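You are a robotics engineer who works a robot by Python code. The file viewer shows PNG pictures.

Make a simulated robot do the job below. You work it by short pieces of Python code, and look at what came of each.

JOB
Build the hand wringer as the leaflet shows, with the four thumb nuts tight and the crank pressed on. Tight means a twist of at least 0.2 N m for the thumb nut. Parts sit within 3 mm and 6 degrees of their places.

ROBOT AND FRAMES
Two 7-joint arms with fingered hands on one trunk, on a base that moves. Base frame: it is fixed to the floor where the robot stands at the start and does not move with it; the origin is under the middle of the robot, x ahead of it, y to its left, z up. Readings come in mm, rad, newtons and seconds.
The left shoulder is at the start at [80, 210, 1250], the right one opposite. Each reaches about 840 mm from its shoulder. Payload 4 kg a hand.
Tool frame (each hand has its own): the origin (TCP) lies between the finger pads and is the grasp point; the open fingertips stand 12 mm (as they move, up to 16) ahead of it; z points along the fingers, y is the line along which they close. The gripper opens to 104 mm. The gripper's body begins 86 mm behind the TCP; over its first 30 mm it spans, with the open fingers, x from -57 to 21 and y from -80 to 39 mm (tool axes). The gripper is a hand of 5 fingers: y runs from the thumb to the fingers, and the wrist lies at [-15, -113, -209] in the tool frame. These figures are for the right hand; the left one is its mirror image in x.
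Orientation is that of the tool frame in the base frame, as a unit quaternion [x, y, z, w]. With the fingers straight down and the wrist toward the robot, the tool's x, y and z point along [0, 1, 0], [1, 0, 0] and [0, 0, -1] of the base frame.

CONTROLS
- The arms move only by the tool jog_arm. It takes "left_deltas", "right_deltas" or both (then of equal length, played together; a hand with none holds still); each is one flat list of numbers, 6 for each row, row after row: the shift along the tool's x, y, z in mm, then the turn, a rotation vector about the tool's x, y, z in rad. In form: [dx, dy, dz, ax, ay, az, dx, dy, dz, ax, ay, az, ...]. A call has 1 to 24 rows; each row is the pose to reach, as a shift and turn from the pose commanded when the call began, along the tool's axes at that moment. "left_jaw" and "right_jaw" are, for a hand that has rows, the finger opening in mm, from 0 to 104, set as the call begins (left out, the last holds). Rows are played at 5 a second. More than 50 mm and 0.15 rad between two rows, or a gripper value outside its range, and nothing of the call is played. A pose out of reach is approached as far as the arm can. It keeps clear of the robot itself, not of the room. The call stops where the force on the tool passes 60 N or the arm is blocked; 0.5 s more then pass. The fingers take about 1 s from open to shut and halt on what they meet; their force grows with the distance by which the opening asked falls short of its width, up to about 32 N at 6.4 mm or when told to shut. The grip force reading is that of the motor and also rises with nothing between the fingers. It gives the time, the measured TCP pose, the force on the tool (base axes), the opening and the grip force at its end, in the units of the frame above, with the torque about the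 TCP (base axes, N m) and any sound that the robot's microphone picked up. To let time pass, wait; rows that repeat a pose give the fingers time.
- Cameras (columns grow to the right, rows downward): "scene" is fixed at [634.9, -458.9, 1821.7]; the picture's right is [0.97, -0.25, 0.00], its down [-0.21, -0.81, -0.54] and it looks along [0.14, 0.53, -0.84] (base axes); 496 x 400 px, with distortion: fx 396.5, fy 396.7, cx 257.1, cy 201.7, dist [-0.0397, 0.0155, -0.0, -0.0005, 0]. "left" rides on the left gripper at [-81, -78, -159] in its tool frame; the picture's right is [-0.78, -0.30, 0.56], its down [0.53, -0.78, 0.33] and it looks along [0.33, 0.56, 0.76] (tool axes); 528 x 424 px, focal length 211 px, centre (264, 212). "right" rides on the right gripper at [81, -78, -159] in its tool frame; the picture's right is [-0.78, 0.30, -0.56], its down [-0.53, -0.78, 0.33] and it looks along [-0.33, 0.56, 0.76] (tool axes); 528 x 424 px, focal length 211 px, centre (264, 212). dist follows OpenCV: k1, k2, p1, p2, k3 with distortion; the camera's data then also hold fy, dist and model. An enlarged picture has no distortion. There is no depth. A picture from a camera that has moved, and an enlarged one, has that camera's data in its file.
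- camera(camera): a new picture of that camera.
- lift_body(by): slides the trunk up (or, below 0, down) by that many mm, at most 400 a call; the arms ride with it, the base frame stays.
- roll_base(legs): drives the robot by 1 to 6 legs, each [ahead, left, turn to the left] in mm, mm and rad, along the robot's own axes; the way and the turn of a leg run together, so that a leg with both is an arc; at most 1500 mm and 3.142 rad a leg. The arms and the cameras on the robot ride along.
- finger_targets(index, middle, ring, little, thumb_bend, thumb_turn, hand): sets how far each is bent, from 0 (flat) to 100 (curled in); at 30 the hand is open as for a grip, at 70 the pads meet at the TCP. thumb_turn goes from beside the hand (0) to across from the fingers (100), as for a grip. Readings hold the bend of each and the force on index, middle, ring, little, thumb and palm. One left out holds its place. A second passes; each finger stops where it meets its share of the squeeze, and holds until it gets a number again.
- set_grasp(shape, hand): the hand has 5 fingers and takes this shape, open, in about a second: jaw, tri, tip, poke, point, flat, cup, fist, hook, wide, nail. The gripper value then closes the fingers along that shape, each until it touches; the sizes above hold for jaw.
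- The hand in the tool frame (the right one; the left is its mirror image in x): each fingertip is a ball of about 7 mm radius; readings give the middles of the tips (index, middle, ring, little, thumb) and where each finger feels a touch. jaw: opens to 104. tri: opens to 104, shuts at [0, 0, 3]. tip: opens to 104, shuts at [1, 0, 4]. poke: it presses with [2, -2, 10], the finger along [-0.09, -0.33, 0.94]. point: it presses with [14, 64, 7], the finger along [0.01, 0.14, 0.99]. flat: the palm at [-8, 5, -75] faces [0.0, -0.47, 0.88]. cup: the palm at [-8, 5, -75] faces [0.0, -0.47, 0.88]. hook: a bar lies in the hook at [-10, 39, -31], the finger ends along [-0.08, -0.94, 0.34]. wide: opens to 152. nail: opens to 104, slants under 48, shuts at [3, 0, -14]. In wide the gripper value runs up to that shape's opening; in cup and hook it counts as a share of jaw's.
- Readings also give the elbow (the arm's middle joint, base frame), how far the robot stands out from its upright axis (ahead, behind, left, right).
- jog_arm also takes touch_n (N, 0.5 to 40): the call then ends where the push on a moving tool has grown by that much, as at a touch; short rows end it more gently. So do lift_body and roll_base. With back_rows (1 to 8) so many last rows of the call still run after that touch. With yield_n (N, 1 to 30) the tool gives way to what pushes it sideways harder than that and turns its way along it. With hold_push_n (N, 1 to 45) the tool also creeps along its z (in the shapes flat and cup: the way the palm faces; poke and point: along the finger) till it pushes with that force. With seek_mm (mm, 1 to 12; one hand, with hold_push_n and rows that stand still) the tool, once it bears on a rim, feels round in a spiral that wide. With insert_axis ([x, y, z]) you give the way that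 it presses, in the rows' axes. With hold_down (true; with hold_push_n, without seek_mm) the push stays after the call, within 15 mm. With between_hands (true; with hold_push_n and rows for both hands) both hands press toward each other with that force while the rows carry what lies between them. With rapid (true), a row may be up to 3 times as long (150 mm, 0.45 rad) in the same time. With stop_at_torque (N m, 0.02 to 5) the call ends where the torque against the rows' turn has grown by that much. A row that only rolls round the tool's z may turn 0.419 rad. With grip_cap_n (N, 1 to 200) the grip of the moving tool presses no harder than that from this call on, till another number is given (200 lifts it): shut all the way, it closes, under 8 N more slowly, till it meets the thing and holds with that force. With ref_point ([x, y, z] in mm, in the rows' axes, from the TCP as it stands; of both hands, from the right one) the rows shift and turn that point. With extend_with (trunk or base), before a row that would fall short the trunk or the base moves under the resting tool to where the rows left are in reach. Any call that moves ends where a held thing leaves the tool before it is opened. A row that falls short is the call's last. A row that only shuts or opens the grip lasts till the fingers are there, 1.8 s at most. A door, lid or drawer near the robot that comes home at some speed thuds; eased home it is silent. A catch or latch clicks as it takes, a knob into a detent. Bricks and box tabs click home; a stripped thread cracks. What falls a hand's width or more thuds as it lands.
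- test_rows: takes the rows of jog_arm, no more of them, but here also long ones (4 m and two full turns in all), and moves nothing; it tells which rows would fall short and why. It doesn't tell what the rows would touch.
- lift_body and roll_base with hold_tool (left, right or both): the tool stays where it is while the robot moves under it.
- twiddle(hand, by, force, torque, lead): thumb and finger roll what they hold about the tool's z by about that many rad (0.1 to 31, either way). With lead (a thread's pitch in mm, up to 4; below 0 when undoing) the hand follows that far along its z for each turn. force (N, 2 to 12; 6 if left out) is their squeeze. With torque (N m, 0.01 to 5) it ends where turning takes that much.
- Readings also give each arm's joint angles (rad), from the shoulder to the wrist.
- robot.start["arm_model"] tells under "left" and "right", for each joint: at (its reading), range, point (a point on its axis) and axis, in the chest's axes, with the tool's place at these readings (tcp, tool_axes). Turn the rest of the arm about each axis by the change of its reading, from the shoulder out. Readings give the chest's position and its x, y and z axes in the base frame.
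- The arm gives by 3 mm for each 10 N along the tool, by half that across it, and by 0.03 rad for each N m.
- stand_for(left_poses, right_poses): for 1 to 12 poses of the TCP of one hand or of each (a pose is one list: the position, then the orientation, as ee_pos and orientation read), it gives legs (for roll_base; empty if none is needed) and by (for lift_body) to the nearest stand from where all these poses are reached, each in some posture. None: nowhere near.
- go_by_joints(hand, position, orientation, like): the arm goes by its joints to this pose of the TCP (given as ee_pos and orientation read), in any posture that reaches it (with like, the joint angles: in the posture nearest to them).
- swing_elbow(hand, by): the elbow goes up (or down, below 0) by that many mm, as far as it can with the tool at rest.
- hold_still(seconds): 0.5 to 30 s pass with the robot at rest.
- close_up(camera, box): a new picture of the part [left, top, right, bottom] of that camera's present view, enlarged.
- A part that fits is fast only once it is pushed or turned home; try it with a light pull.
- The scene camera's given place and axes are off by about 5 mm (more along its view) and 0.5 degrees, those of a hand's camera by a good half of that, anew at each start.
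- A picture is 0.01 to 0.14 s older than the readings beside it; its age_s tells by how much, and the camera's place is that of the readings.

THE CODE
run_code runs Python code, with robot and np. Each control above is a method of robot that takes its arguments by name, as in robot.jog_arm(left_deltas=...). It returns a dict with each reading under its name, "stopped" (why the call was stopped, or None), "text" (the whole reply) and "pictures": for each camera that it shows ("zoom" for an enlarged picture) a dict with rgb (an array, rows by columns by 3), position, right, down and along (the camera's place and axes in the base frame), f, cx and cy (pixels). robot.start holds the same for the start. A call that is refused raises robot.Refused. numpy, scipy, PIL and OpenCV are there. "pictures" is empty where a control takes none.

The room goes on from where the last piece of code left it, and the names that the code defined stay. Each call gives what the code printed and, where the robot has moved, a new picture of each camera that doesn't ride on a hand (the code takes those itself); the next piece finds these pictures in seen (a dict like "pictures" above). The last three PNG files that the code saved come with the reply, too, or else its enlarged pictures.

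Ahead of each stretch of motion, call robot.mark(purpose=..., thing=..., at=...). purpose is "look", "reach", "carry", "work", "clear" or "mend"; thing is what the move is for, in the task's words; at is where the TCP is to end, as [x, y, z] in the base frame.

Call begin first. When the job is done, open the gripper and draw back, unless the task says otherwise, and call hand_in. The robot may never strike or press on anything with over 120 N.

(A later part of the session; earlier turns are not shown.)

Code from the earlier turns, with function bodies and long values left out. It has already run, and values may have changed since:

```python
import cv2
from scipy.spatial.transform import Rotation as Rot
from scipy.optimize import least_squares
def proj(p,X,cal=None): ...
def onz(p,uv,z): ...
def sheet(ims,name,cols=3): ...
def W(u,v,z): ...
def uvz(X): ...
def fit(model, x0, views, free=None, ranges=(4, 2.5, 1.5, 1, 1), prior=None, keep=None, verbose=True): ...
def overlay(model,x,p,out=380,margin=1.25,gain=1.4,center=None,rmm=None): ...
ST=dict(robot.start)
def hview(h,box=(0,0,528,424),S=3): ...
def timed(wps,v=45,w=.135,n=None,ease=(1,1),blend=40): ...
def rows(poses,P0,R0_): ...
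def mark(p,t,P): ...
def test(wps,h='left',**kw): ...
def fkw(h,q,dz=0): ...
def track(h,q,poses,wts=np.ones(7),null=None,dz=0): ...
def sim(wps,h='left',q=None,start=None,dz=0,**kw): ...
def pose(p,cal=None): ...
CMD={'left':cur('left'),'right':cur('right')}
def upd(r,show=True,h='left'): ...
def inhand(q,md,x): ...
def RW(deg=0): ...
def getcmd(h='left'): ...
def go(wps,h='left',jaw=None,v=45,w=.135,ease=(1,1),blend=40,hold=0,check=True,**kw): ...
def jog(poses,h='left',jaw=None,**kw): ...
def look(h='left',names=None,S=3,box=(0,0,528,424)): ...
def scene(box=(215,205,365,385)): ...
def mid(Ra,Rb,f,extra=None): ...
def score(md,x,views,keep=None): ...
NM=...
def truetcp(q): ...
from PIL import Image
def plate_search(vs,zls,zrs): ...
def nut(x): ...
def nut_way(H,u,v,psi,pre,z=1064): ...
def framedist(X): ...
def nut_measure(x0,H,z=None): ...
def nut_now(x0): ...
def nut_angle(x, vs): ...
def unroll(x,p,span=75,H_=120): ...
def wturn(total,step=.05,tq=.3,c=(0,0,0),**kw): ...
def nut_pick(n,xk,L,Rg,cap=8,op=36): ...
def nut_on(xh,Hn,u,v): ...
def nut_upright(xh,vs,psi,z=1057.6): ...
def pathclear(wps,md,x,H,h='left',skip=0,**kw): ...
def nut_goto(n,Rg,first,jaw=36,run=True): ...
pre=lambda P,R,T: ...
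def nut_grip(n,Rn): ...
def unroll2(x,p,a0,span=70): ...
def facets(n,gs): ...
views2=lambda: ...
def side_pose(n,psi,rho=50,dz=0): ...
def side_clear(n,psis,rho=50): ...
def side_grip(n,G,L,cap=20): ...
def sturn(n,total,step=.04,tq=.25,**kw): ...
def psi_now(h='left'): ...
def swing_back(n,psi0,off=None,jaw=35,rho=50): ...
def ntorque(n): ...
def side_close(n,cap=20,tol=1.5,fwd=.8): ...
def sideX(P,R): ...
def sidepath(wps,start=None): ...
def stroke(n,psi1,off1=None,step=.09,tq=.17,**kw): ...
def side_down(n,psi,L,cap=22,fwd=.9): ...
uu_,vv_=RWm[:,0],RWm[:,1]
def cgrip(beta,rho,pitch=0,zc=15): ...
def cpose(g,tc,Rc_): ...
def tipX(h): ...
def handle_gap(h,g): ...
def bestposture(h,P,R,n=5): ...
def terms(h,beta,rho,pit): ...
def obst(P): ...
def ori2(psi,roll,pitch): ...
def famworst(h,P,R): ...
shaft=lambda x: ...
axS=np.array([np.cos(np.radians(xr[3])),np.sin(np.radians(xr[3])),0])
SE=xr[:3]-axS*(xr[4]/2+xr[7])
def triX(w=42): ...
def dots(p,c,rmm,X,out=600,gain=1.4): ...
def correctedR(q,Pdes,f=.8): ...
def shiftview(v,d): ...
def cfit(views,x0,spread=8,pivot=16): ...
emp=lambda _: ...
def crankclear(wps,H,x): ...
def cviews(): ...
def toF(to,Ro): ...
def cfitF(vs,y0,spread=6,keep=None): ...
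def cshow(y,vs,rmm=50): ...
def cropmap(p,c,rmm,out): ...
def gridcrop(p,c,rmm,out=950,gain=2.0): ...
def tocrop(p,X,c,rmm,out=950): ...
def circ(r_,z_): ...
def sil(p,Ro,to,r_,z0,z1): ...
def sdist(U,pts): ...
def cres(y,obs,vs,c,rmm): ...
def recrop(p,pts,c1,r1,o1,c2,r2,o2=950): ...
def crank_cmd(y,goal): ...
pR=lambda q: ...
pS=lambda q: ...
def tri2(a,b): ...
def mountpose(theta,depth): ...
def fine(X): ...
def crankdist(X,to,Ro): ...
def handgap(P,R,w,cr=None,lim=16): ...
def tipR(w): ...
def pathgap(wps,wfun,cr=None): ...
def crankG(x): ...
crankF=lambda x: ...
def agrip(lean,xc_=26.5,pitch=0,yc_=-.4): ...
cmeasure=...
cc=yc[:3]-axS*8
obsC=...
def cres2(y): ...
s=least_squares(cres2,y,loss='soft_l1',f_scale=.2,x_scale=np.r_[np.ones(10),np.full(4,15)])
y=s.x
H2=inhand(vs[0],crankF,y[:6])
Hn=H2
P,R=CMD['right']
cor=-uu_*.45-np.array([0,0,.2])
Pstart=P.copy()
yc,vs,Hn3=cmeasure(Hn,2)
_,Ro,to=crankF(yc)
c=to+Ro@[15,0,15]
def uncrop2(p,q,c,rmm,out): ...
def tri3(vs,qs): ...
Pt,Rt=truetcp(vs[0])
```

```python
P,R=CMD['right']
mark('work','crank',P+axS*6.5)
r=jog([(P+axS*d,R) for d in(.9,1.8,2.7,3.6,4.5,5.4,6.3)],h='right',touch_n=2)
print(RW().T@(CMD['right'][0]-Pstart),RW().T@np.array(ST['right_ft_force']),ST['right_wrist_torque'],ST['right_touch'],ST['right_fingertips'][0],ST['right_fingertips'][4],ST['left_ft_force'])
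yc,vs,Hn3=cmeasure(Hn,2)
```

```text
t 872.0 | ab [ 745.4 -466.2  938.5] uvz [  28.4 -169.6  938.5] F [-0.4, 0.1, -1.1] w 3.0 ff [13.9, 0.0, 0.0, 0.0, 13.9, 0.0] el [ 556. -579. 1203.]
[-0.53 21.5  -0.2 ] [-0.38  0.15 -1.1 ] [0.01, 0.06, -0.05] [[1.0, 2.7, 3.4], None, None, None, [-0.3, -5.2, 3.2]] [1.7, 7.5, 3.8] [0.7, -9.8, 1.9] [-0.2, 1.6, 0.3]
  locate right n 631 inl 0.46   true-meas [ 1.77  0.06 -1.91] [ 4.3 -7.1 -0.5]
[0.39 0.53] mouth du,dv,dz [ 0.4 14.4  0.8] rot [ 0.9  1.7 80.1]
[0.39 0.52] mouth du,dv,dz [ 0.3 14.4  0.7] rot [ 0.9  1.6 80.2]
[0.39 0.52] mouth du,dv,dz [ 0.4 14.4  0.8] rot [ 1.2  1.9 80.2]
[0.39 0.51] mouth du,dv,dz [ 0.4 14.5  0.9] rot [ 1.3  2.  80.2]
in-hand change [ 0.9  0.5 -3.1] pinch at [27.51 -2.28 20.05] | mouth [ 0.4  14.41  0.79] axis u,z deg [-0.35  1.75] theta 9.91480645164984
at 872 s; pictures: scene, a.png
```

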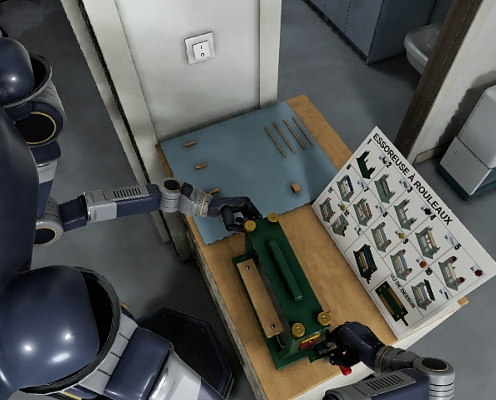

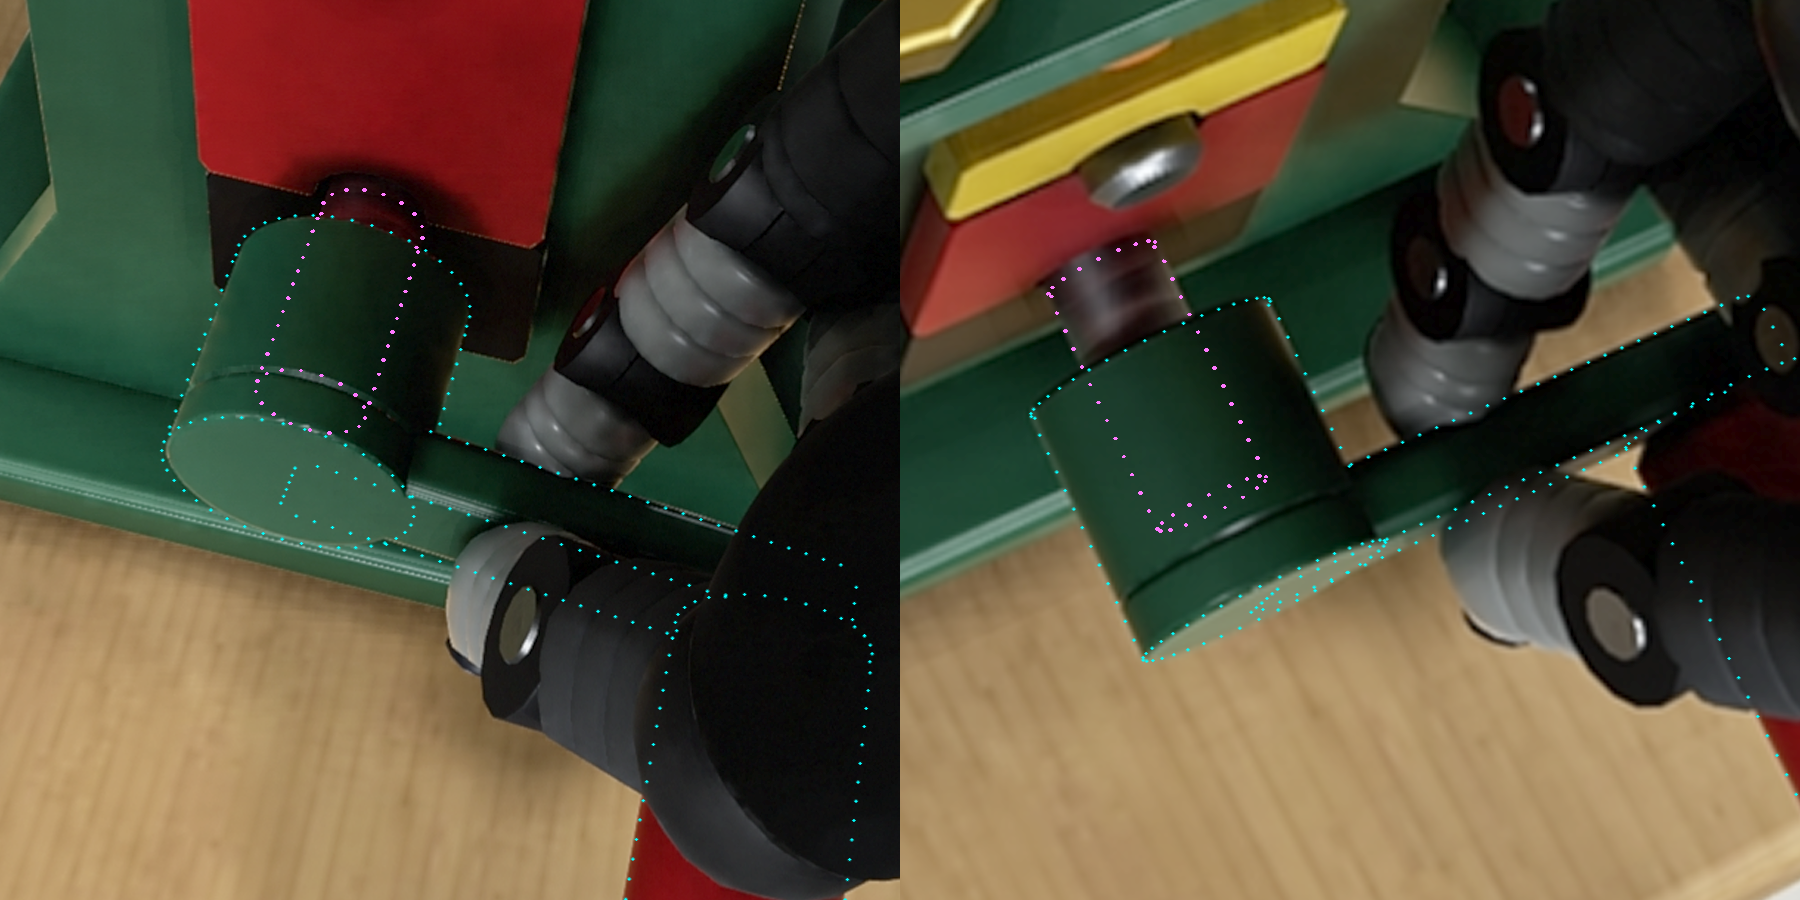

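```python
def tipR(w):
    y=w/2+7;seg=lambda a,b,r_:[(np.array(a)+(np.array(b)-np.array(a))*s_,r_) for s_ in(0,.33,.67,1)]
    pip=[6,25+(y-8)*.55,-37];dip=[3,y+8.5,-12]
    Ls=seg([1,y,4],dip,7.5)+seg(dip,pip,9)+seg(pip,[10,29,-78],10.5)+seg([10,27,-80],[8,0,-125],14)+seg([0,-y,3],[3,-y-11,-21],8)+seg([3,-y-11,-21],[0,-36,-42],10)+seg([0,-36,-42],[0,-50,-75],17)
    Ls+=[(np.array(p,float),9.5) for p in[[-9,1,-30],[-9,-3,-46],[-25,-7,-55],[-36,-8,-62],[-11,26,-40],[-27,22,-47],[-42,18,-55],[-26,-3,-38],[-41,-2,-48],[-48,10,-85],[-10,30,-80],[-28,28,-80]]]
    return np.array([l[0] for l in Ls],float),np.array([l[1] for l in Ls])
P,R=CMD['right'];Pt,Rt=truetcp(vs[0]);off=Pt-P;pin=Pt+Rt@[1.2,-1,3]
rad_=pin-SE;rad_-=axS*(rad_@axS);print(np.linalg.norm(rad_),np.degrees(np.arctan2(-rad_[2],rad_@uu_)))
def lowered(dth,dl,back):
    D=Rot.from_rotvec(axS*np.radians(dth)).as_matrix();D2=Rot.from_rotvec(axS*np.radians(dl)).as_matrix()
    p=SE+D@(pin-SE)-axS*back;return p-D2@(pin-Pt)-off,D2@R
print(uvz(lowered(50,0,0)[0]))
for dth,dl in((45,0),(50,8),(55,12),(60,15)):
    T=lowered(dth,dl,1.5);cr=mountpose(8+dth,14);Q=track('right',ST['right_joint angles'],[lowered(dth*s_,dl*s_,1.5*s_) for s_ in np.linspace(0,1,6)])
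    print(dth,dl,handgap(T[0]+off,T[1],4,cr,lim=9),handgap(T[0]+off,T[1],12,cr,lim=6),np.round(Q[-1],2),round(np.linalg.norm(fkw('right',Q[-1])[0]-T[0]),1))
    print(robot.test_rows(right_deltas=rows([lowered(dth*s_,dl*s_,1.5*s_) for s_ in np.linspace(.1,1,10)],P,R))['text'].split('\n')[0])
```

```text
26.958686171440768 12.944830487183198
[  13.99 -170.76  920.83]
45 0 {'upr': 6.0, 'blk': 4.4, 'shaft': 8.0, 'hub': 1.4, 'handle': 7.4} {'upr': 3.8, 'blk': 2.3, 'hub': 1.7} [ 0.83  0.97 -1.39  0.63  1.77 -1.7  -1.51] 0.0
every row is in reach
50 8 {'upr': 6.0, 'blk': 5.7, 'shaft': 8.9, 'hub': 2.3, 'handle': 7.5} {'upr': 3.8, 'blk': 2.6, 'hub': 2.5} [ 0.66  1.01 -1.37  0.36  1.81 -1.8  -1.55] 0.0
every row is in reach
55 12 {'upr': 6.0, 'blk': 5.4, 'shaft': 8.6, 'hub': 2.0, 'handle': 7.4} {'upr': 3.8, 'blk': 2.4, 'hub': 2.3} [ 0.55  1.02 -1.36  0.17  1.83 -1.86 -1.6 ] 0.0
every row is in reach
60 15 {'upr': 6.0, 'blk': 5.1, 'shaft': 8.0, 'hub': 1.4, 'handle': 7.4} {'upr': 3.8, 'blk': 2.0, 'hub': 1.7} [ 0.51  1.02 -1.37  0.12  1.84 -1.88 -1.59] 4.0
every row is in reach
at 872 s; pictures: scene
```

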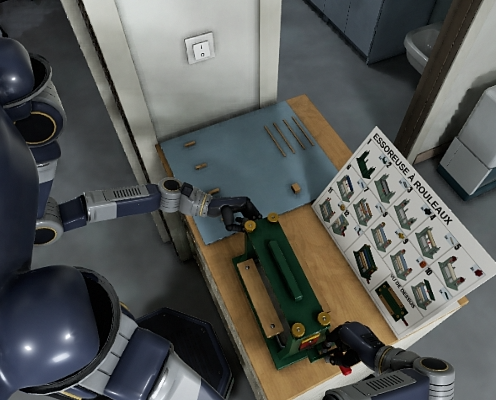

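```python
u_=np.cumsum([.4,.8]+[1]*8+[.7,.35]);u_/=u_[-1]
mark('work','crank',lowered(48,6,1)[0])
r=jog([lowered(48*s_,6*s_,1.0*s_) for s_ in u_],h='right',touch_n=7,jaw=0,grip_cap_n=9)
print(RW().T@np.array(ST['right_ft_force']),ST['right_wrist_torque'],ST['right_touch'],ST['right_fingertips'][0],ST['right_fingertips'][4],ST['left_ft_force'],ST['right_joint angles'])
def cfree(th,depth=15,starts=(0,-8,8),box=(60,130,380,400),S=6,rmm=60):
    vs=[look('right',NM,S,box),scene((275,315,365,400))];best=[]
    for d in starts:
        y=fit(crankF,toF(*mountpose(th+d,depth)),vs,ranges=(3,2,1.2,.8),verbose=False);best.append((score(crankF,y,vs,None),y))
    best.sort(key=lambda o:-o[0].sum());y=best[0][1];_,Ro,to=crankF(y)
    print(np.round(best[0][0],2),'mouth',RW().T@(to-SE),'axis u,z deg',np.degrees(RW().T@(-Ro[:,2]-axS))[[0,2]],'theta',np.degrees(np.arctan2(-Ro[2,0],Ro[:,0]@uu_)))
    c=to+Ro@[22,0,25];sheet([overlay(crankF,y,p,900,2.0,center=c,rmm=rmm) for p in vs],'a.png',2);return y,vs
yc,vs=cfree(54)
```

```text
t 874.9 | ab [ 733.7 -467.7  922.3] uvz [  16.8 -171.8  922.3] F [0.4, -0.1, -1.5] w 3.2 ff [6.7, 0.1, 0.0, 0.0, 6.4, 0.0] el [ 571. -561. 1199.]
[ 0.38 -0.15 -1.5 ] [0.04, 0.03, 0.01] [[1.5, 3.3, 2.5], None, None, None, [1.0, -5.2, 2.2]] [2.0, 4.5, 3.2] [1.1, -6.9, 1.8] [-0.6, 0.7, -0.3] [0.691, 0.998, -1.361, 0.415, 1.796, -1.777, -1.543]
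  locate right n 605 inl 0.51   true-meas [-0.18  0.57 -1.97] [ 3.6 -0.7  1.1]
[0.46 0.48] mouth [-1.58 13.93  0.55] axis u,z deg [1.31 0.66] theta 56.72077052234546
at 875 s; pictures: scene, a.png
```

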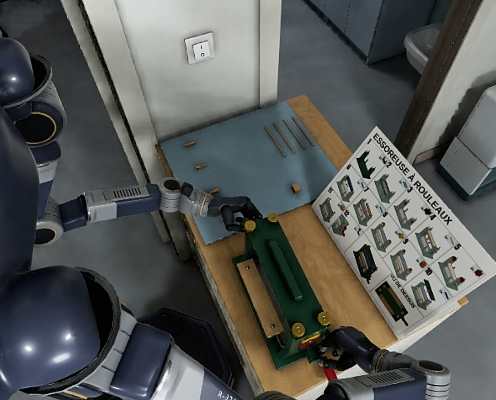

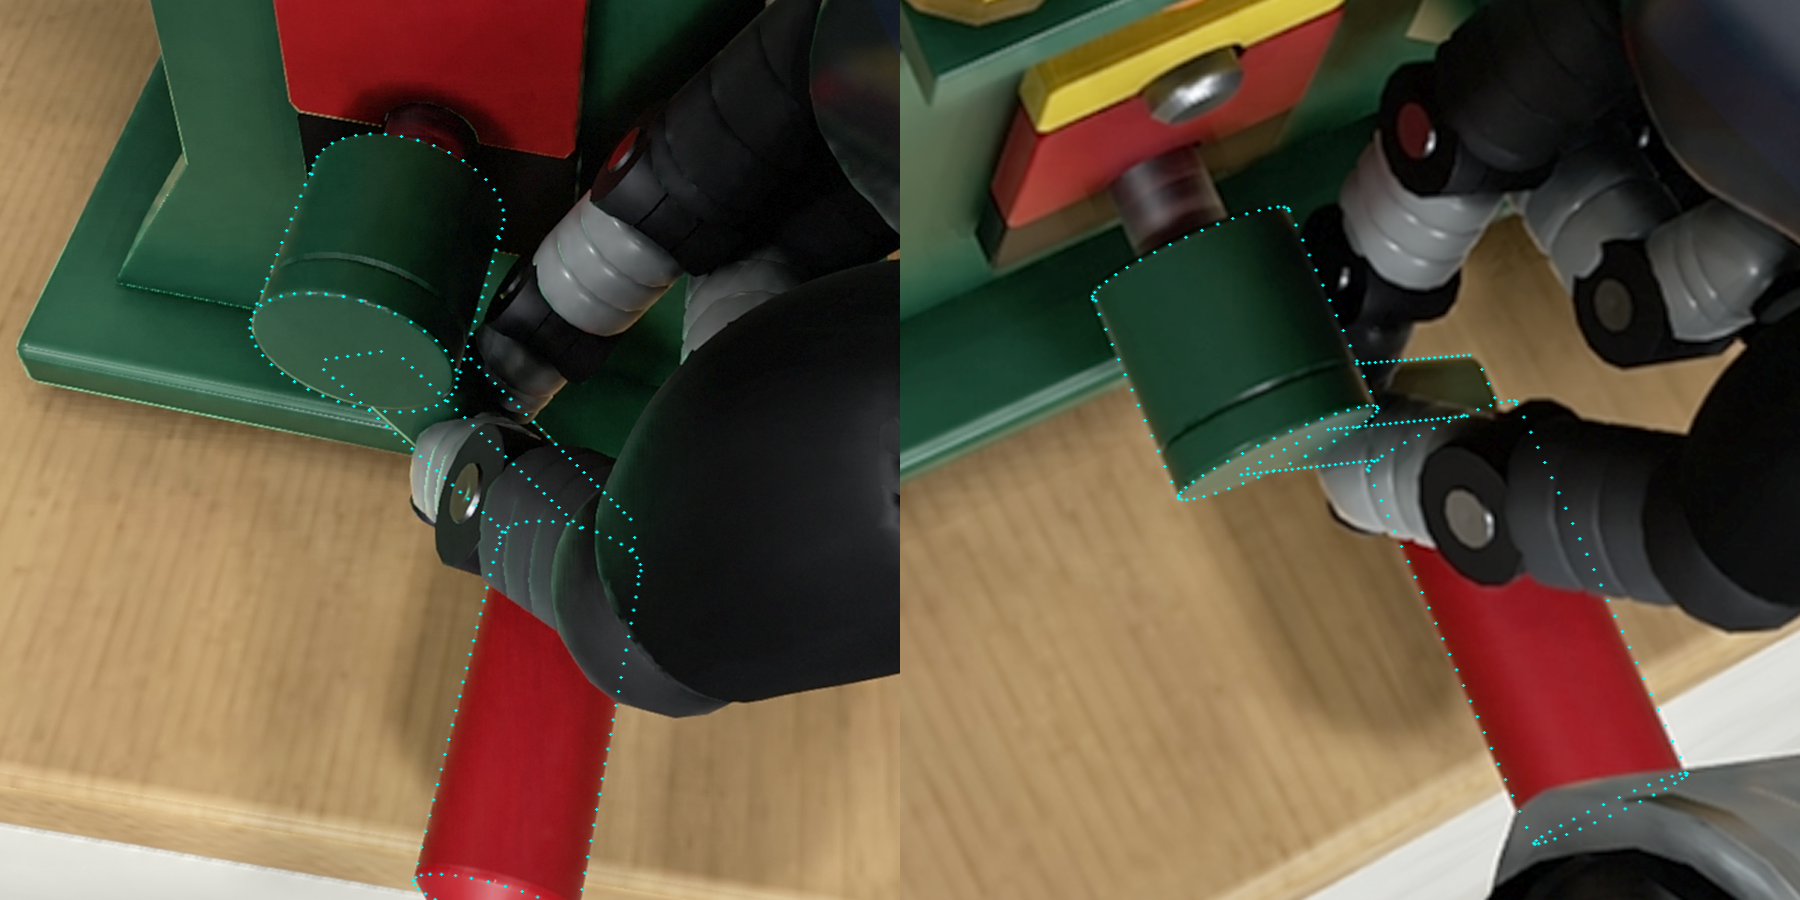

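```python
RPk=ori2(-3.6+.2,75,18);fd=RW().T@RPk@[-.09,-.33,.94];print(fd)
HE=SE+axS*(15.2-25.3);print(uvz(HE))
PK=HE-RPk@[2,-2,10]
P,R=CMD['right'];zt=R[:,2]
PREK=(PK-axS*32+[0,0,3],RPk)
rw=[(P-zt*30+uu_*3,R,8),(W(38,-200,958),mid(R,RPk,.15),12),(W(16,-220,952),mid(R,RPk,.65),15),PREK]
Q=sim(rw,h='right');print(len(Q),np.round(Q[-1],2))
for th in(57,90): pathgap(rw,lambda s:12,mountpose(th,14.5))
print(handgap(PK+axS*3,RPk,0,mountpose(90,17)));test(rw+[(PK+axS*12,RPk)],h='right')
```

```text
[-0.03  0.94 -0.34]
[   1.29 -174.32  940.52]
  right clear: {} mg 0.02(j1,row 16) end 0.02 el [ 365. -431. 1065.]
17 [ 1.85  0.21 -0.97  1.07  1.64 -1.44 -0.58]
{'upr': (4.3, 0.0), 'blk': (2.7, 0.0), 'shaft': (6.8, 0.0), 'hub': (0.2, 0.0), 'handle': (10.7, 0.0)}
{'upr': (4.3, 0.0), 'blk': (2.7, 0.0), 'shaft': (6.8, 0.0), 'hub': (0.2, 0.0), 'handle': (15.3, 0.0)}
{'shaft': 4.6, 'hub': -3.8, 'handle': 15.9}
18 rows: every row is in reach
at 875 s; pictures: scene
```

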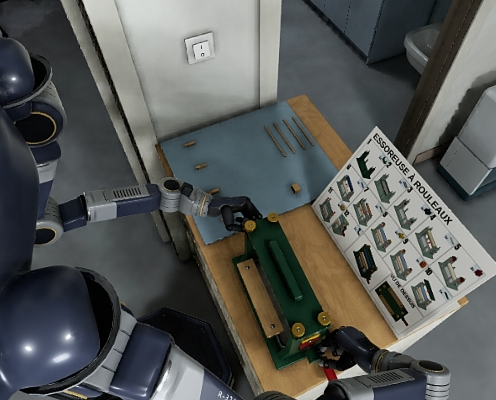

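```python
for roll,pit in((80,10),(80,5),(74,8)):
    RPk=ori2(-3.4,roll,pit);PK=HE-RPk@[2,-2,10];PREK=(PK-axS*30+[0,0,2],RPk)
    rw=[(P-zt*30+uu_*3,R,8),(W(38,-200,958),mid(R,RPk,.15),12),(W(16,-218,950),mid(R,RPk,.65),15),PREK]
    Q=sim(rw+[(PK+axS*10,RPk)],h='right');print(roll,pit,RW().T@RPk@[-.09,-.33,.94],np.round(Q[-1],2),handgap(PK+axS*3,RPk,0,mountpose(90,17)))
RPk=ori2(-3.4,78,8);PK=HE-RPk@[2,-2,10];PREK=(PK-axS*30+[0,0,2],RPk)
rw=[(P-zt*30+uu_*3,R,8),(W(38,-200,958),mid(R,RPk,.15),12),(W(16,-218,950),mid(R,RPk,.65),15),PREK]
g1=pathgap(rw,lambda s:12,mountpose(90,14.5));rt=test(rw,h='right')
mark('clear','crank',P-zt*30)
r=jog([(P,R),(P,R),(P-zt*3+uu_*.6,R),(P-zt*9+uu_*1.5,R),(P-zt*17+uu_*2.5,R),(P-zt*25+uu_*3,R),(P-zt*29+uu_*3,R)],h='right',jaw=13,touch_n=5)
yc,vs=cfree(88,starts=(0,-10,10,-25))
```

```text
right clear: {} mg 0.02(j1,row 16) end 0.02 el [ 354. -458. 1072.]
80 10 [-0.17  0.95 -0.26] [ 1.85  0.29 -1.24  1.    1.82 -1.41 -0.57] {'shaft': 5.4, 'hub': -3.0, 'handle': 8.8}
  right clear: {} mg 0.00(j4,row 5) end 0.16 el [ 362. -486. 1079.]
80 5 [-0.25  0.93 -0.26] [ 1.71  0.37 -1.21  0.94  1.89 -1.43 -0.57] {'shaft': 5.9, 'hub': -2.5, 'handle': 8.2}
  right clear: {} mg 0.01(j1,row 15) end 0.02 el [ 356. -454. 1070.]
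74 8 [-0.2   0.91 -0.36] [ 1.85  0.28 -1.2   1.09  1.7  -1.41 -0.55] {'shaft': 5.7, 'hub': -2.8, 'handle': 15.3}
{'upr': (4.3, 0.0), 'blk': (2.7, 0.0), 'shaft': (6.8, 0.0), 'hub': (0.2, 0.0), 'handle': (15.3, 0.0)}
16 rows: every row is in reach
t 877.8 | ab [ 752.7 -470.7  944.2] uvz [  35.9 -173.6  944.2] F [-0.5, 0.6, -0.3] w 10.7 ff [0.1, 0.0, 0.1, 0.1, 0.0, 0.0] el [ 589. -557. 1214.]
  locate right n 704 inl 0.48   true-meas [ 1.31 -1.03  0.55] [ 1.5 -0.5  3.5]
[0.4 0.3] mouth [-0.81 12.63 -0.01] axis u,z deg [2.25 2.23] theta 94.35145434781784
at 878 s; pictures: scene, a.png
```

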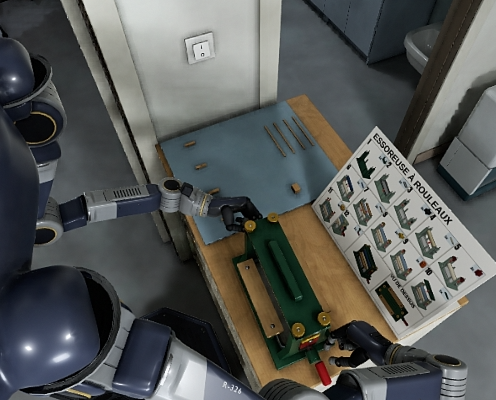

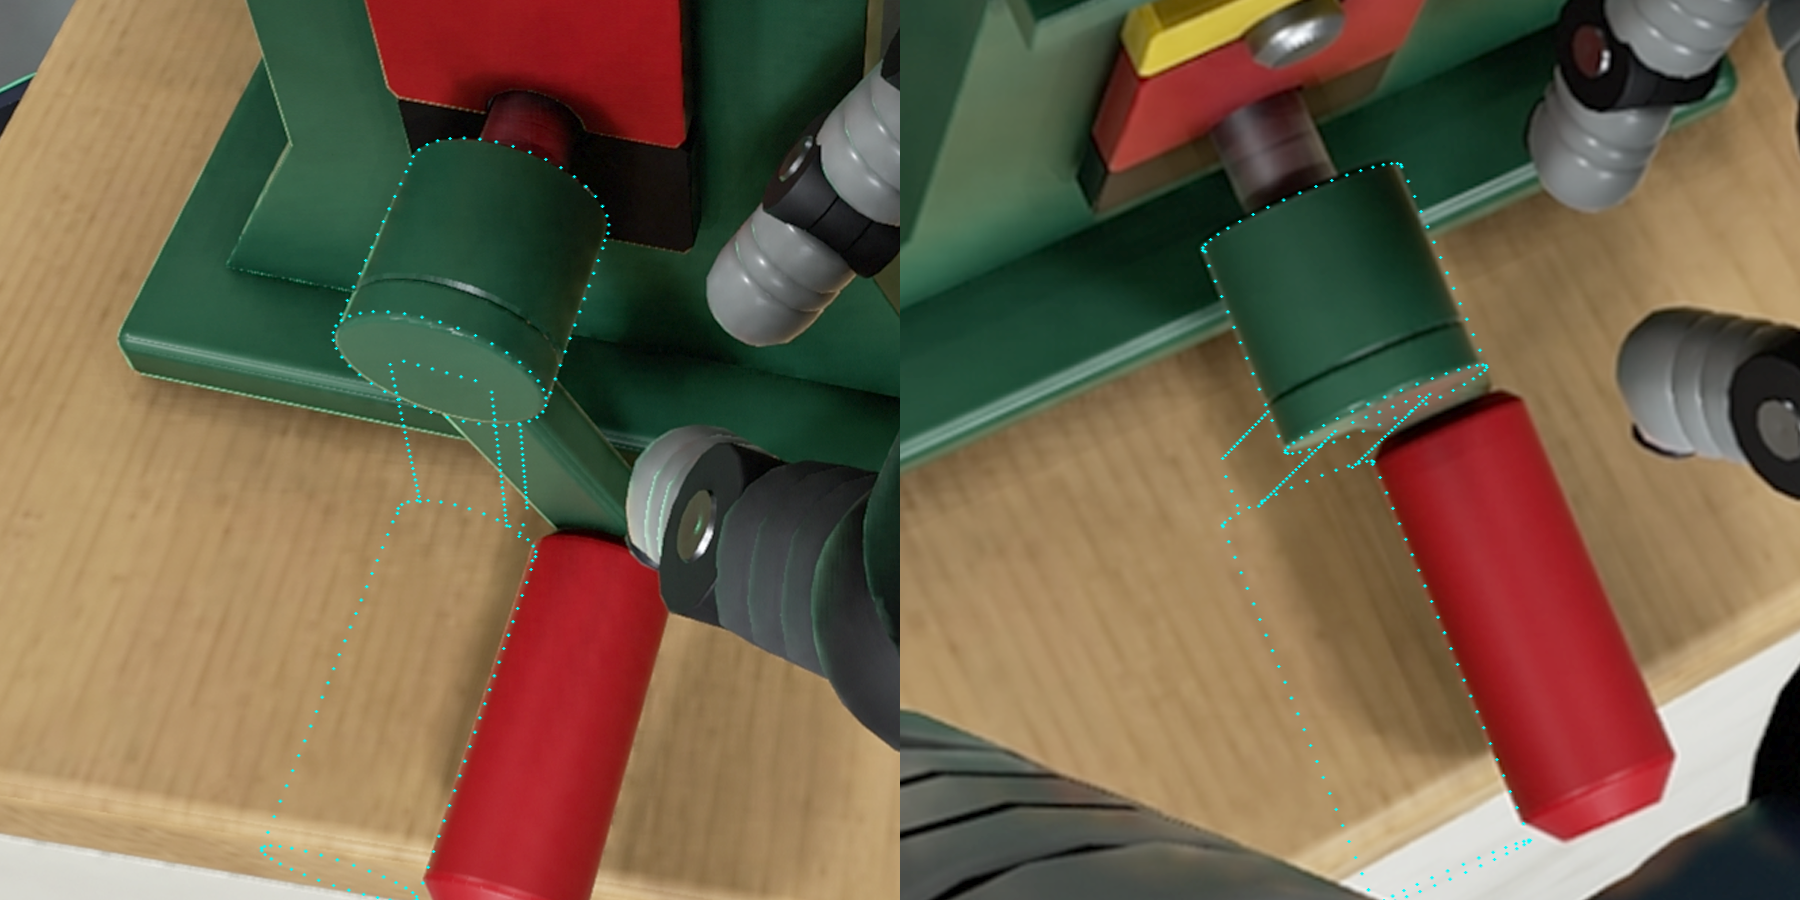

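```python
yc,vs=cfree(72,depth=13,starts=(0,-4,4))
_,Rh,th_=crankF(yc);print(uvz(th_+Rh@[53,0,50]))
P,R=CMD['right'];off=truetcp(vs[0])[0]-P;print(off)
RN=Rot.from_rotvec(axS*np.radians(-14)).as_matrix()@R;print(RW().T@RN)
tipc=RN@[1,0,3.2]
N0=(W(42,-203,889)-tipc-off,RN);N1_=(W(19.5,-203,888)-tipc-off,RN)
rw=[(W(46,-198,930),mid(R,RN,.5),15),(N0[0]+[0,0,6]+uu_*1,RN,6),(N0[0]-uu_*4,RN)]
Q=sim(rw+[N1_],h='right');print(np.round(Q[-1],2));pathgap(rw,lambda s:max(0,12-40*s),(th_,Rh));print(handgap(N1_[0]+off,RN,0,mountpose(90,13)));rt=test(rw+[N1_],h='right')
```

```text
locate right n 710 inl 0.47   true-meas [ 1.35 -1.    0.56] [ 1.4 -0.9  3.8]
[0.62 0.5 ] mouth [-1.2  13.3  -0.92] axis u,z deg [1.95 3.72] theta 70.98857159801119
[  15.78 -198.06  886.32]
[2.5  0.36 0.13]
[[-0.93  0.08 -0.36]
 [ 0.05  0.99  0.1 ]
 [ 0.36  0.08 -0.93]]
  right clear: {} mg 0.21(j6,row 0) end 0.38 el [ 530. -587. 1181.]
[ 0.89  0.94 -1.38  0.59  1.72 -1.62 -1.7 ]
{'upr': (11.9, 0.0), 'blk': (16.0, 0.0), 'shaft': (18.5, 0.0), 'hub': (13.4, 0.0), 'handle': (2.1, 0.96), 'table': (19.2, 0.96)}
{'hub': 9.7, 'handle': 0.2}
5 rows: every row is in reach
at 878 s; pictures: scene, a.png
```

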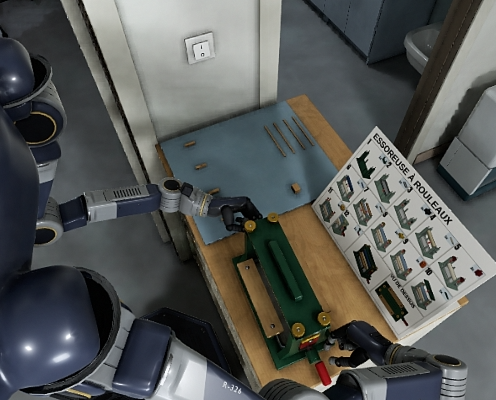

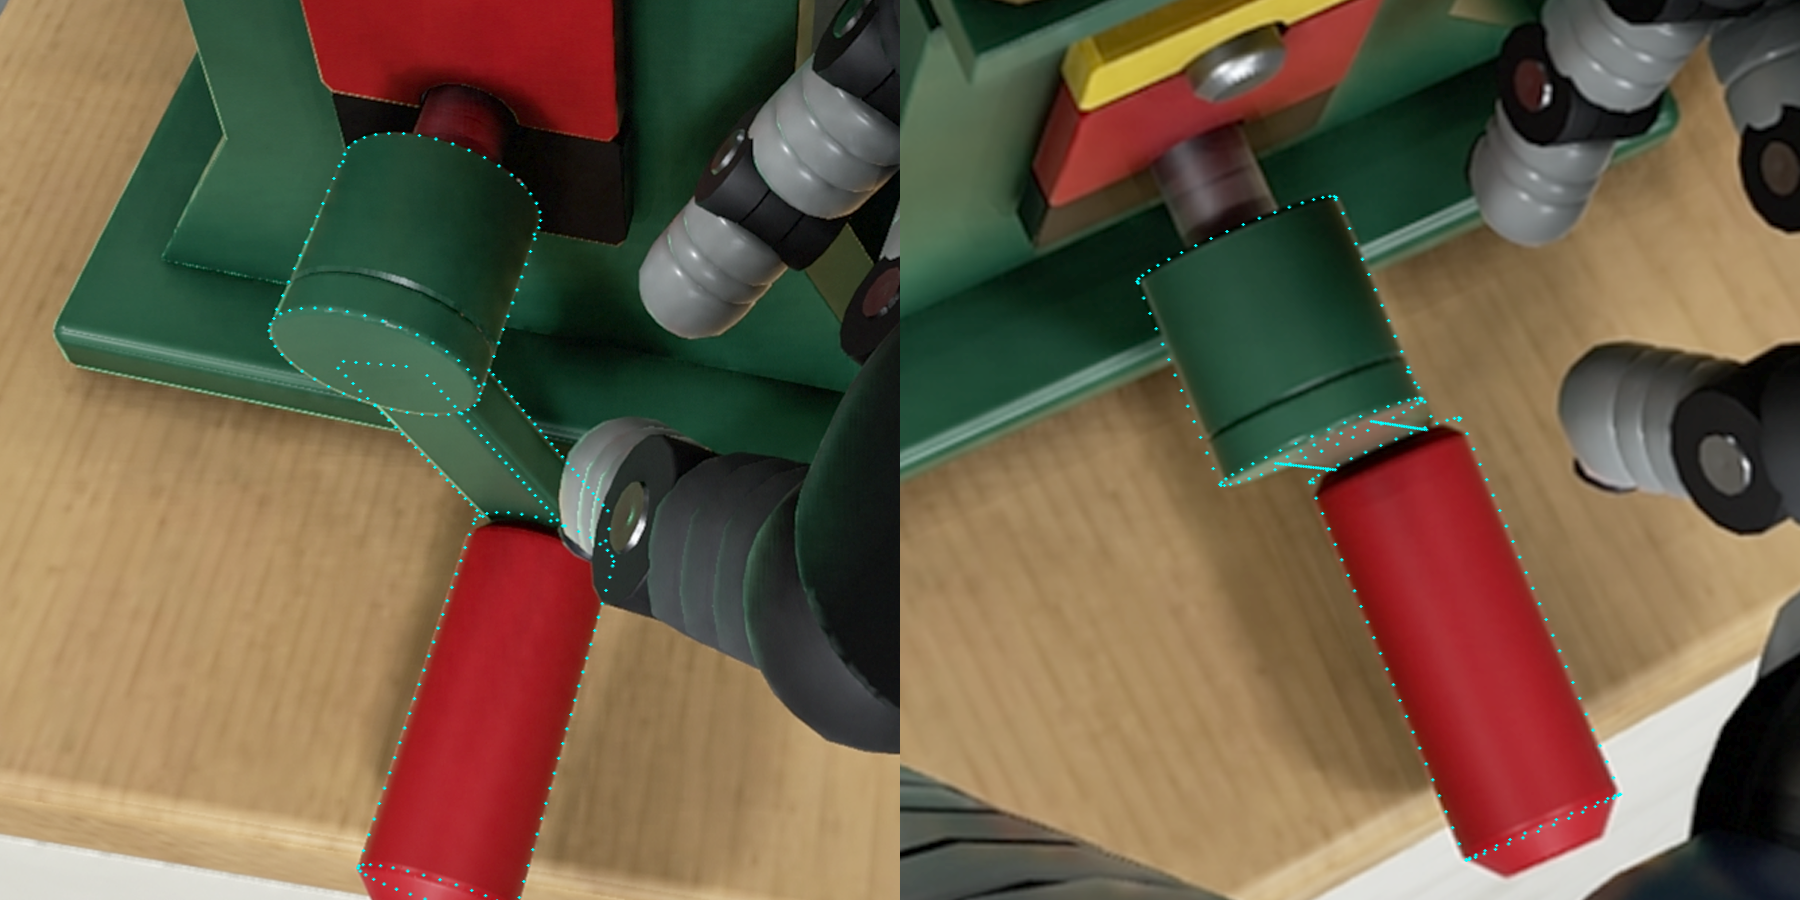

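```python
N0=(W(40,-198,886)-tipc-off,RN);N1_=(W(18.6,-198,884)-tipc-off,RN)
rw=[(W(45,-194,928),mid(R,RN,.5),15),(N0[0]+[0,0,7]+uu_*2,RN,6),(N0[0]-uu_*3,RN)]
g1=pathgap(rw,lambda s:max(0,12-40*s),(th_,Rh));print(handgap(N1_[0]+off,RN,0,mountpose(90,13)))
mark('work','crank',N1_[0])
ps=timed([CMD['right']]+rw,v=14,w=.08);ps+=[(ps[-1][0]+(N1_[0]-ps[-1][0])*s_,RN) for s_ in(.14,.29,.44,.59,.74,.87,.96,1)];print(len(ps))
r=jog(ps,h='right',jaw=1,touch_n=4)
print(RW().T@np.array(ST['right_ft_force']),ST['right_touch'])
yc,vs=cfree(88,depth=13,starts=(0,-4,4));_,Rh,th_=crankF(yc);print(uvz(th_+Rh@[53,0,50]))
```

```text
{'upr': (11.9, 0.0), 'blk': (15.9, 0.0), 'shaft': (18.5, 0.0), 'hub': (13.4, 0.0), 'handle': (0.8, 0.96), 'table': (16.1, 0.96)}
{'table': 14.3, 'hub': 9.6, 'handle': -0.3}
16
t 882.7 | ab [ 734.3 -492.6  886.5] uvz [  18.9 -196.5  886.5] F [-0.1, 0.5, -0.4] w 0.1 ff [0.1, 0.0, 0.0, 0.0, 0.0, 0.0] el [ 527. -588. 1185.]
[-0.03  0.51 -0.4 ] [[1.5, 3.3, 2.5], None, None, None, [1.0, -5.2, 2.2]]
  locate right n 313 inl 0.48   true-meas [ 2.91 -1.42  0.49] [-5.8 -0.3  4.8]
[0.56 0.41] mouth [-0.72 12.67  0.53] axis u,z deg [3.36 3.29] theta 86.92478848256724
[   0.61 -198.51  885.33]
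at 890 s; pictures: scene, a.png
```

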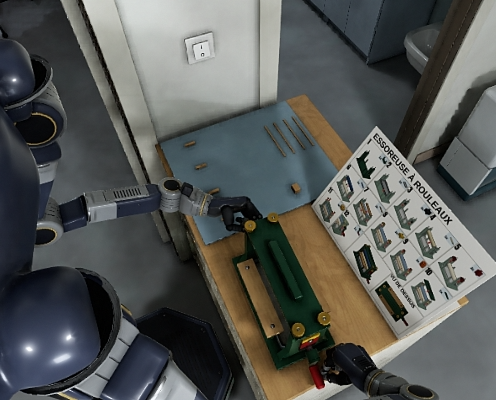

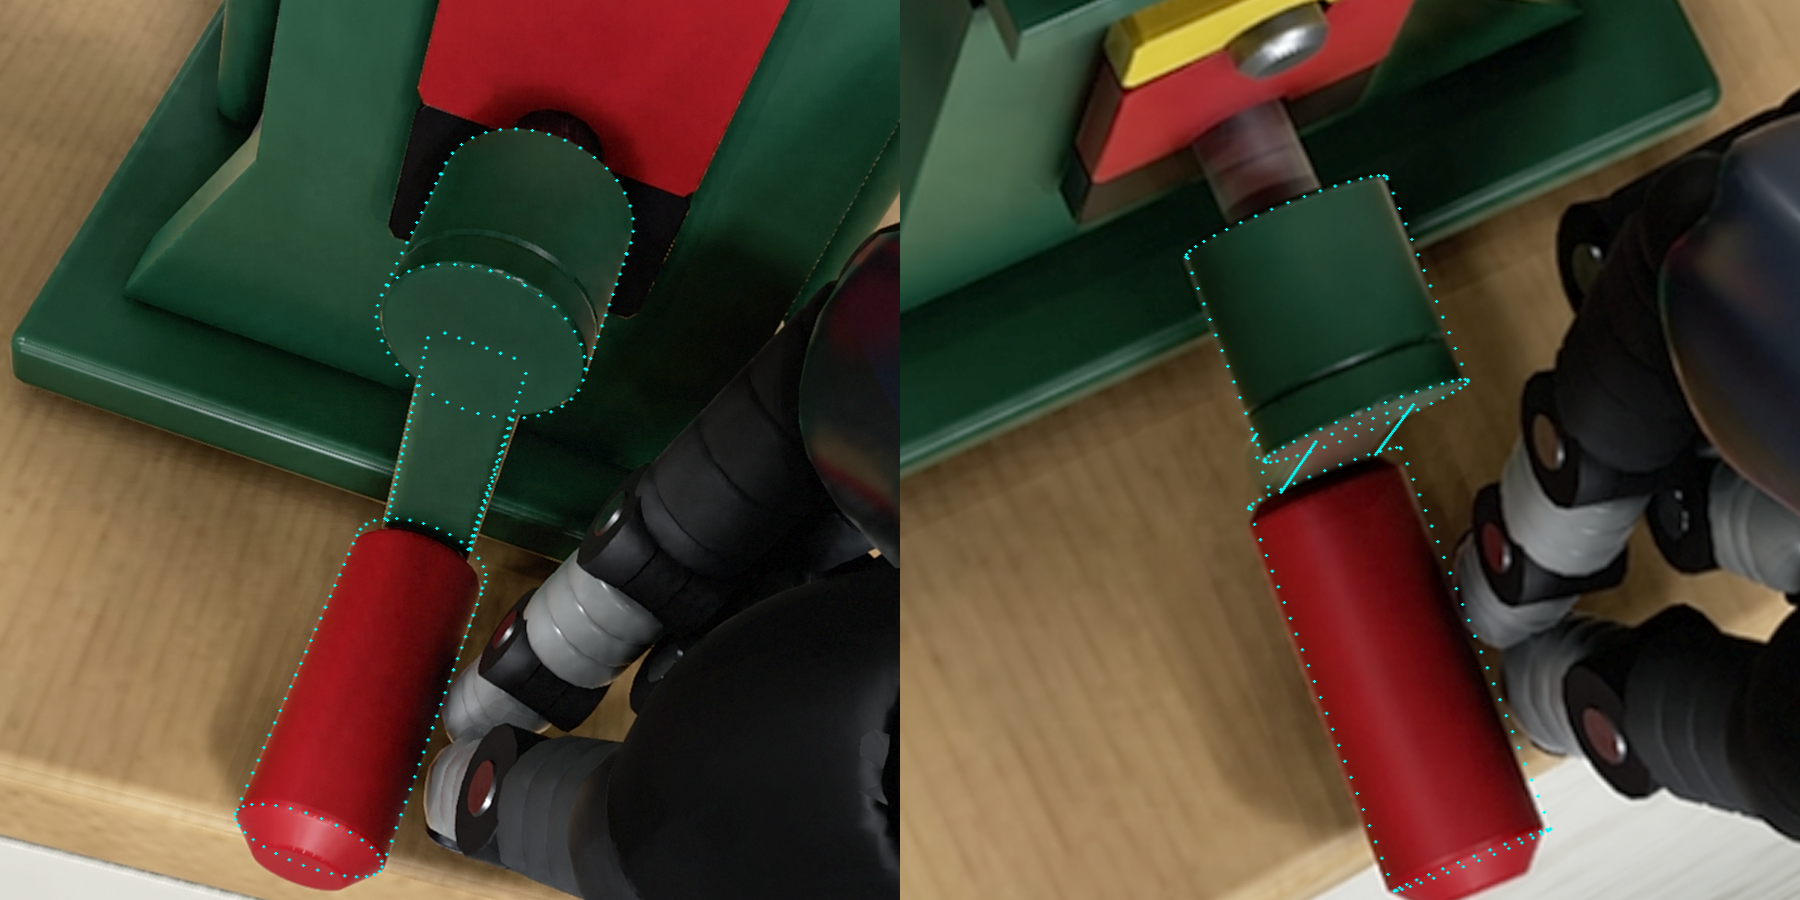

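```python
P,R=CMD['right'];HEn=th_+Rh@[0,0,25];print(uvz(HEn))
RPk=ori2(-3.4,76,8);PK=np.r_[(SE+axS*((HEn-SE)@axS))[:2],940.3]-uu_*.6-RPk@[2,-2,10];PREK=(PK-axS*26+[0,0,1.5],RPk)
rw=[(P+uu_*7+[0,0,8],R,5),(W(28,-208,938),mid(R,RPk,.25),15),(W(10,-216,952),mid(R,RPk,.75),12),PREK]
g1=pathgap(rw,lambda s:1,(th_,Rh))
if g1>-1.5:
    mark('reach','crank',PREK[0]);r=go(rw,h='right',v=20,w=.12)
    if r is not None and not r['stopped']:
        r=upd(robot.set_grasp(shape='poke',hand='right'),h='right');CMD['right']=getcmd('right');print(ST['right_fingertips'],ST['right_joint angles'],ST['left_ft_force'])
        yc,vs=cfree(89,depth=12.5,starts=(0,),box=(60,130,340,350),S=4);_,Rh,th_=crankF(yc);print(uvz(th_+Rh@[53,0,50]))
        Pt,Rt=truetcp(vs[0]);print('tip',uvz(Pt+Rt@ST['right_fingertips'][0]),'hub end',uvz(th_+Rh@[0,0,25]))
```

```text
[  -0.85 -176.47  939.61]
{'table': (14.9, 0.0), 'shaft': (17.7, 0.0), 'hub': (9.2, 0.0), 'handle': (-1.8, 0.0)}
at 890 s; pictures: none, as the robot has not moved
```

```python
ps=timed([CMD['right']]+rw,v=3,w=.02);gaps=[min(list(handgap(P_+off,R_,1,(th_,Rh),lim=30).values())+[30]) for P_,R_ in ps];print(np.round(gaps[::3],1))
if min(gaps[6:])>2:
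    mark('reach','crank',PREK[0]);r=go(rw,h='right',v=20,w=.12)
    if r is not None and not r['stopped']:
        r=upd(robot.set_grasp(shape='poke',hand='right'),h='right');CMD['right']=getcmd('right');print(ST['right_fingertips'],ST['right_joint angles'],ST['left_ft_force'])
        yc,vs=cfree(89,depth=12.5,starts=(0,),box=(60,130,340,350),S=4);_,Rh,th_=crankF(yc);print(uvz(th_+Rh@[53,0,50]))
        Pt,Rt=truetcp(vs[0]);print('tip',uvz(Pt+Rt@ST['right_fingertips'][0]),'hub end',uvz(th_+Rh@[0,0,25]))
```

```text
[ 0.7  6.3  9.6 12.2 15.7 19.1 20.3 21.4 21.  20.9 21.  21.2 21.4 21.7 21.9 22.2 22.5 22.9 23.2 23.5 23.8 24.1 24.4 24.7 24.9 24.9 24.9 24.8 24.7 24.6 24.5
 24.2]
  right clear: {} mg 0.11(j1,row 17) end 0.11 el [ 352. -506. 1086.]
t 894.0 | ab [ 716.7 -507.2  941.3] uvz [   2.3 -212.3  941.3] F [-0.1, 0.2, 0.4] w 0.1 ff [0.0, 0.0, 0.1, 0.0, 0.0, 0.1] el [ 351. -509. 1095.]
   meas-cmd [ 0.82  0.66 -0.99] mrad [-1.3  3.   5.1]
t 895.6 | ab [ 716.6 -507.4  941.4] uvz [   2.2 -212.5  941.4] F [-0.5, -0.1, -0.5] w 0.1 ff [0.0, 0.0, 0.0, 0.0, 0.1, 0.0] el [ 351. -509. 1095.]
[[1.4, 6.4, 5.0], [-9.1, -4.0, -45.3], [-25.1, -7.0, -50.4], [-37.1, -9.5, -56.7], [10.8, 1.2, -39.4]] [1.731, 0.461, -1.255, 0.915, 1.951, -1.391, -0.609] [-0.6, 0.9, -0.1]
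  locate right n 1587 inl 0.45   true-meas [-0.31  1.42  1.31] [ 0.5 -5.3 -4.6]
[0.34 0.51] mouth [-1.17 12.56  0.27] axis u,z deg [2.62 3.31] theta 86.13156883941377
[   1.54 -198.63  885.1 ]
tip [   9.09 -206.7   943.13] hub end [  -0.97 -176.6   939.35]
at 896 s; pictures: scene, a.png
```

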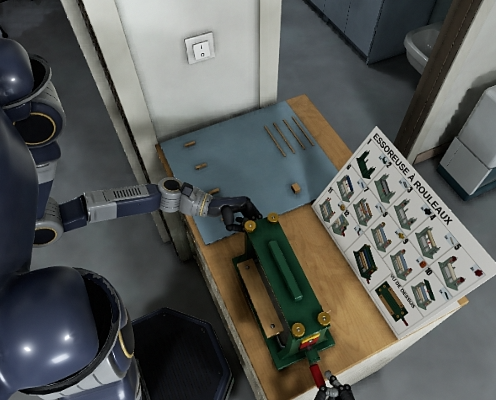

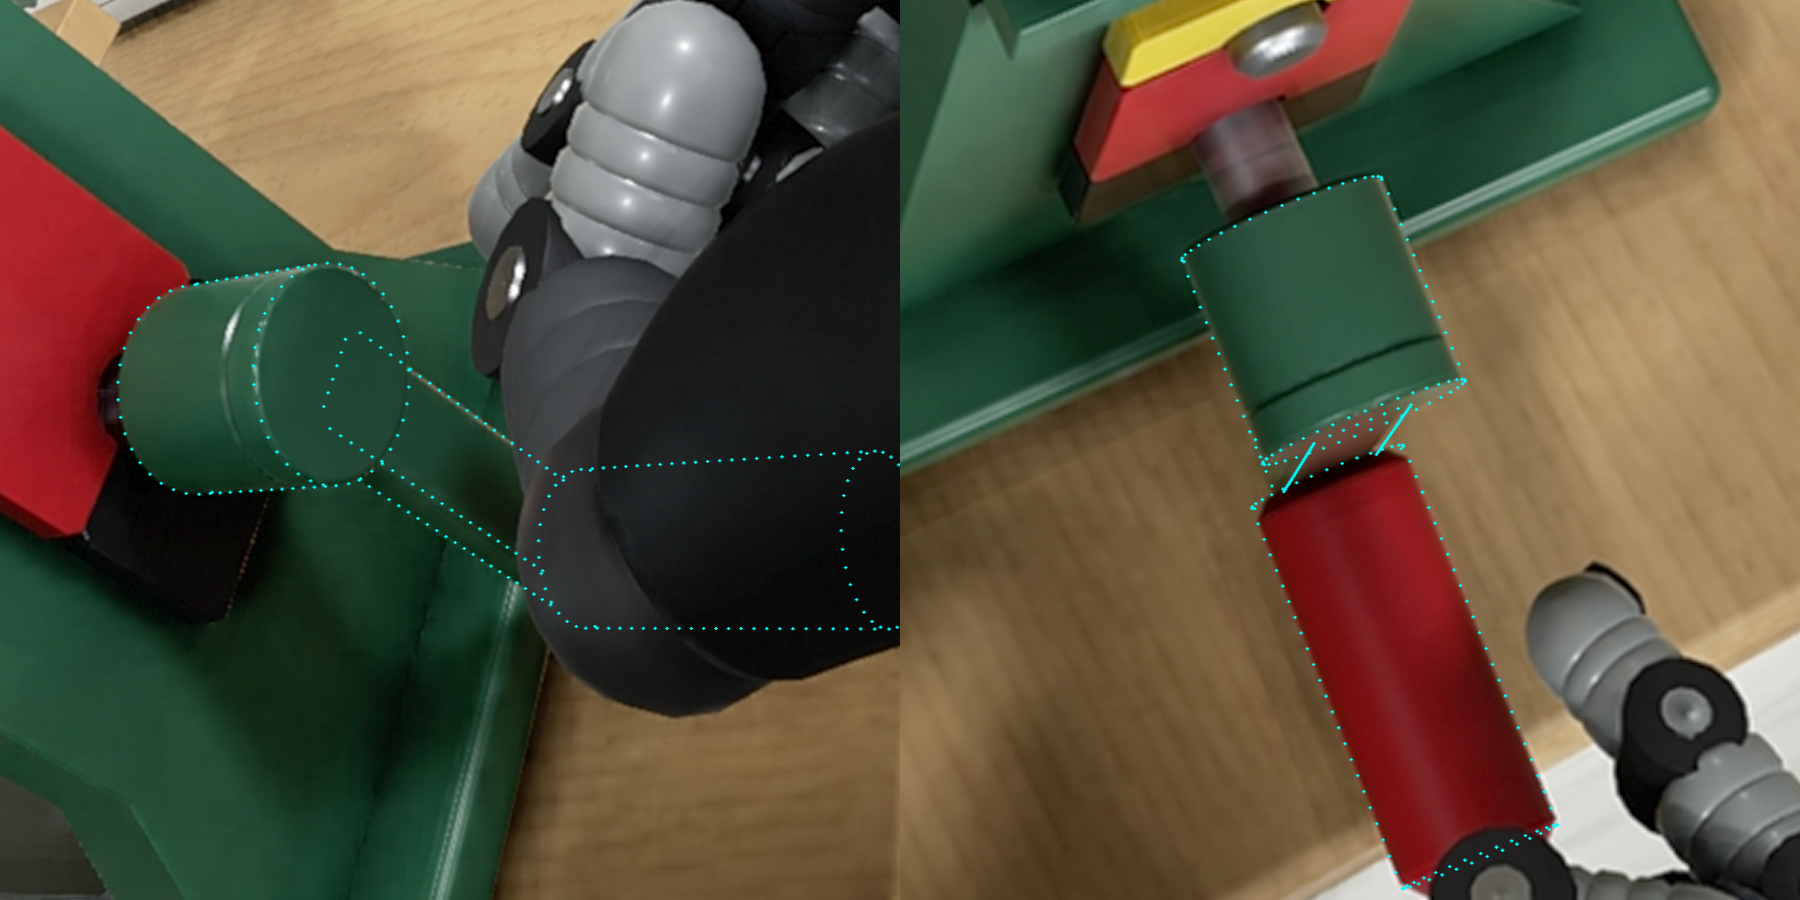

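```python
P,R=CMD['right'];tip=Pt+Rt@ST['right_fingertips'][0];aim=W(0.2,-176.6-7,940.3);d0=aim-tip;lat=d0-axS*(d0@axS);dist=d0@axS;print(RW().T@lat,dist)
Pk0=P+lat+axS*dist
mark('work','crank',Pk0+axS*5)
ps=[(P+lat*s_+axS*d_,R) for s_,d_ in((.2,3),(.55,8),(.85,13),(1,17),(1,20))]+[(Pk0+axS*d_,R) for d_ in np.arange(-1,10.1,1.2)]
r=jog(ps,h='right',touch_n=7)
print('cmd past contact',(CMD['right'][0]-Pk0)@axS,RW().T@np.array(ST['right_ft_force']),ST['right_touch'],ST['right_fingertips'][0],'left',RW().T@np.array(ST['left_ft_force']))
yc,vs=cfree(89,depth=16,starts=(0,),box=(60,130,340,350),S=4);_,Rh,th_=crankF(yc);print(uvz(th_+Rh@[53,0,50]))
```

```text
[-8.81 -0.03 -2.83] 23.131353493468705
t 899.0 | ab [ 710.9 -477.3  939.8] uvz [  -5.4 -182.8  939.8] F [1.3, -5.0, 2.0] w 0.1 ff [5.8, 0.0, 0.1, 0.1, 0.1, 0.0] el [ 375. -438. 1070.]
  > heard: snap
cmd past contact 9.799999999999974 [ 0.6  -5.13  2.  ] [[4.8, 3.5, 10.5], None, None, None, None] [2.3, 1.1, 3.5] left [0.29 2.08 0.  ]
  locate right n 1635 inl 0.49   true-meas [-1.34  1.29  0.95] [ 0.6 -5.7 -3.2]
[0.24 0.44] mouth [-1.51 16.88 -0.23] axis u,z deg [ 0.35 -1.34] theta 87.96591856608526
[   1.5  -198.57  888.51]
at 899 s; pictures: scene, a.png
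```

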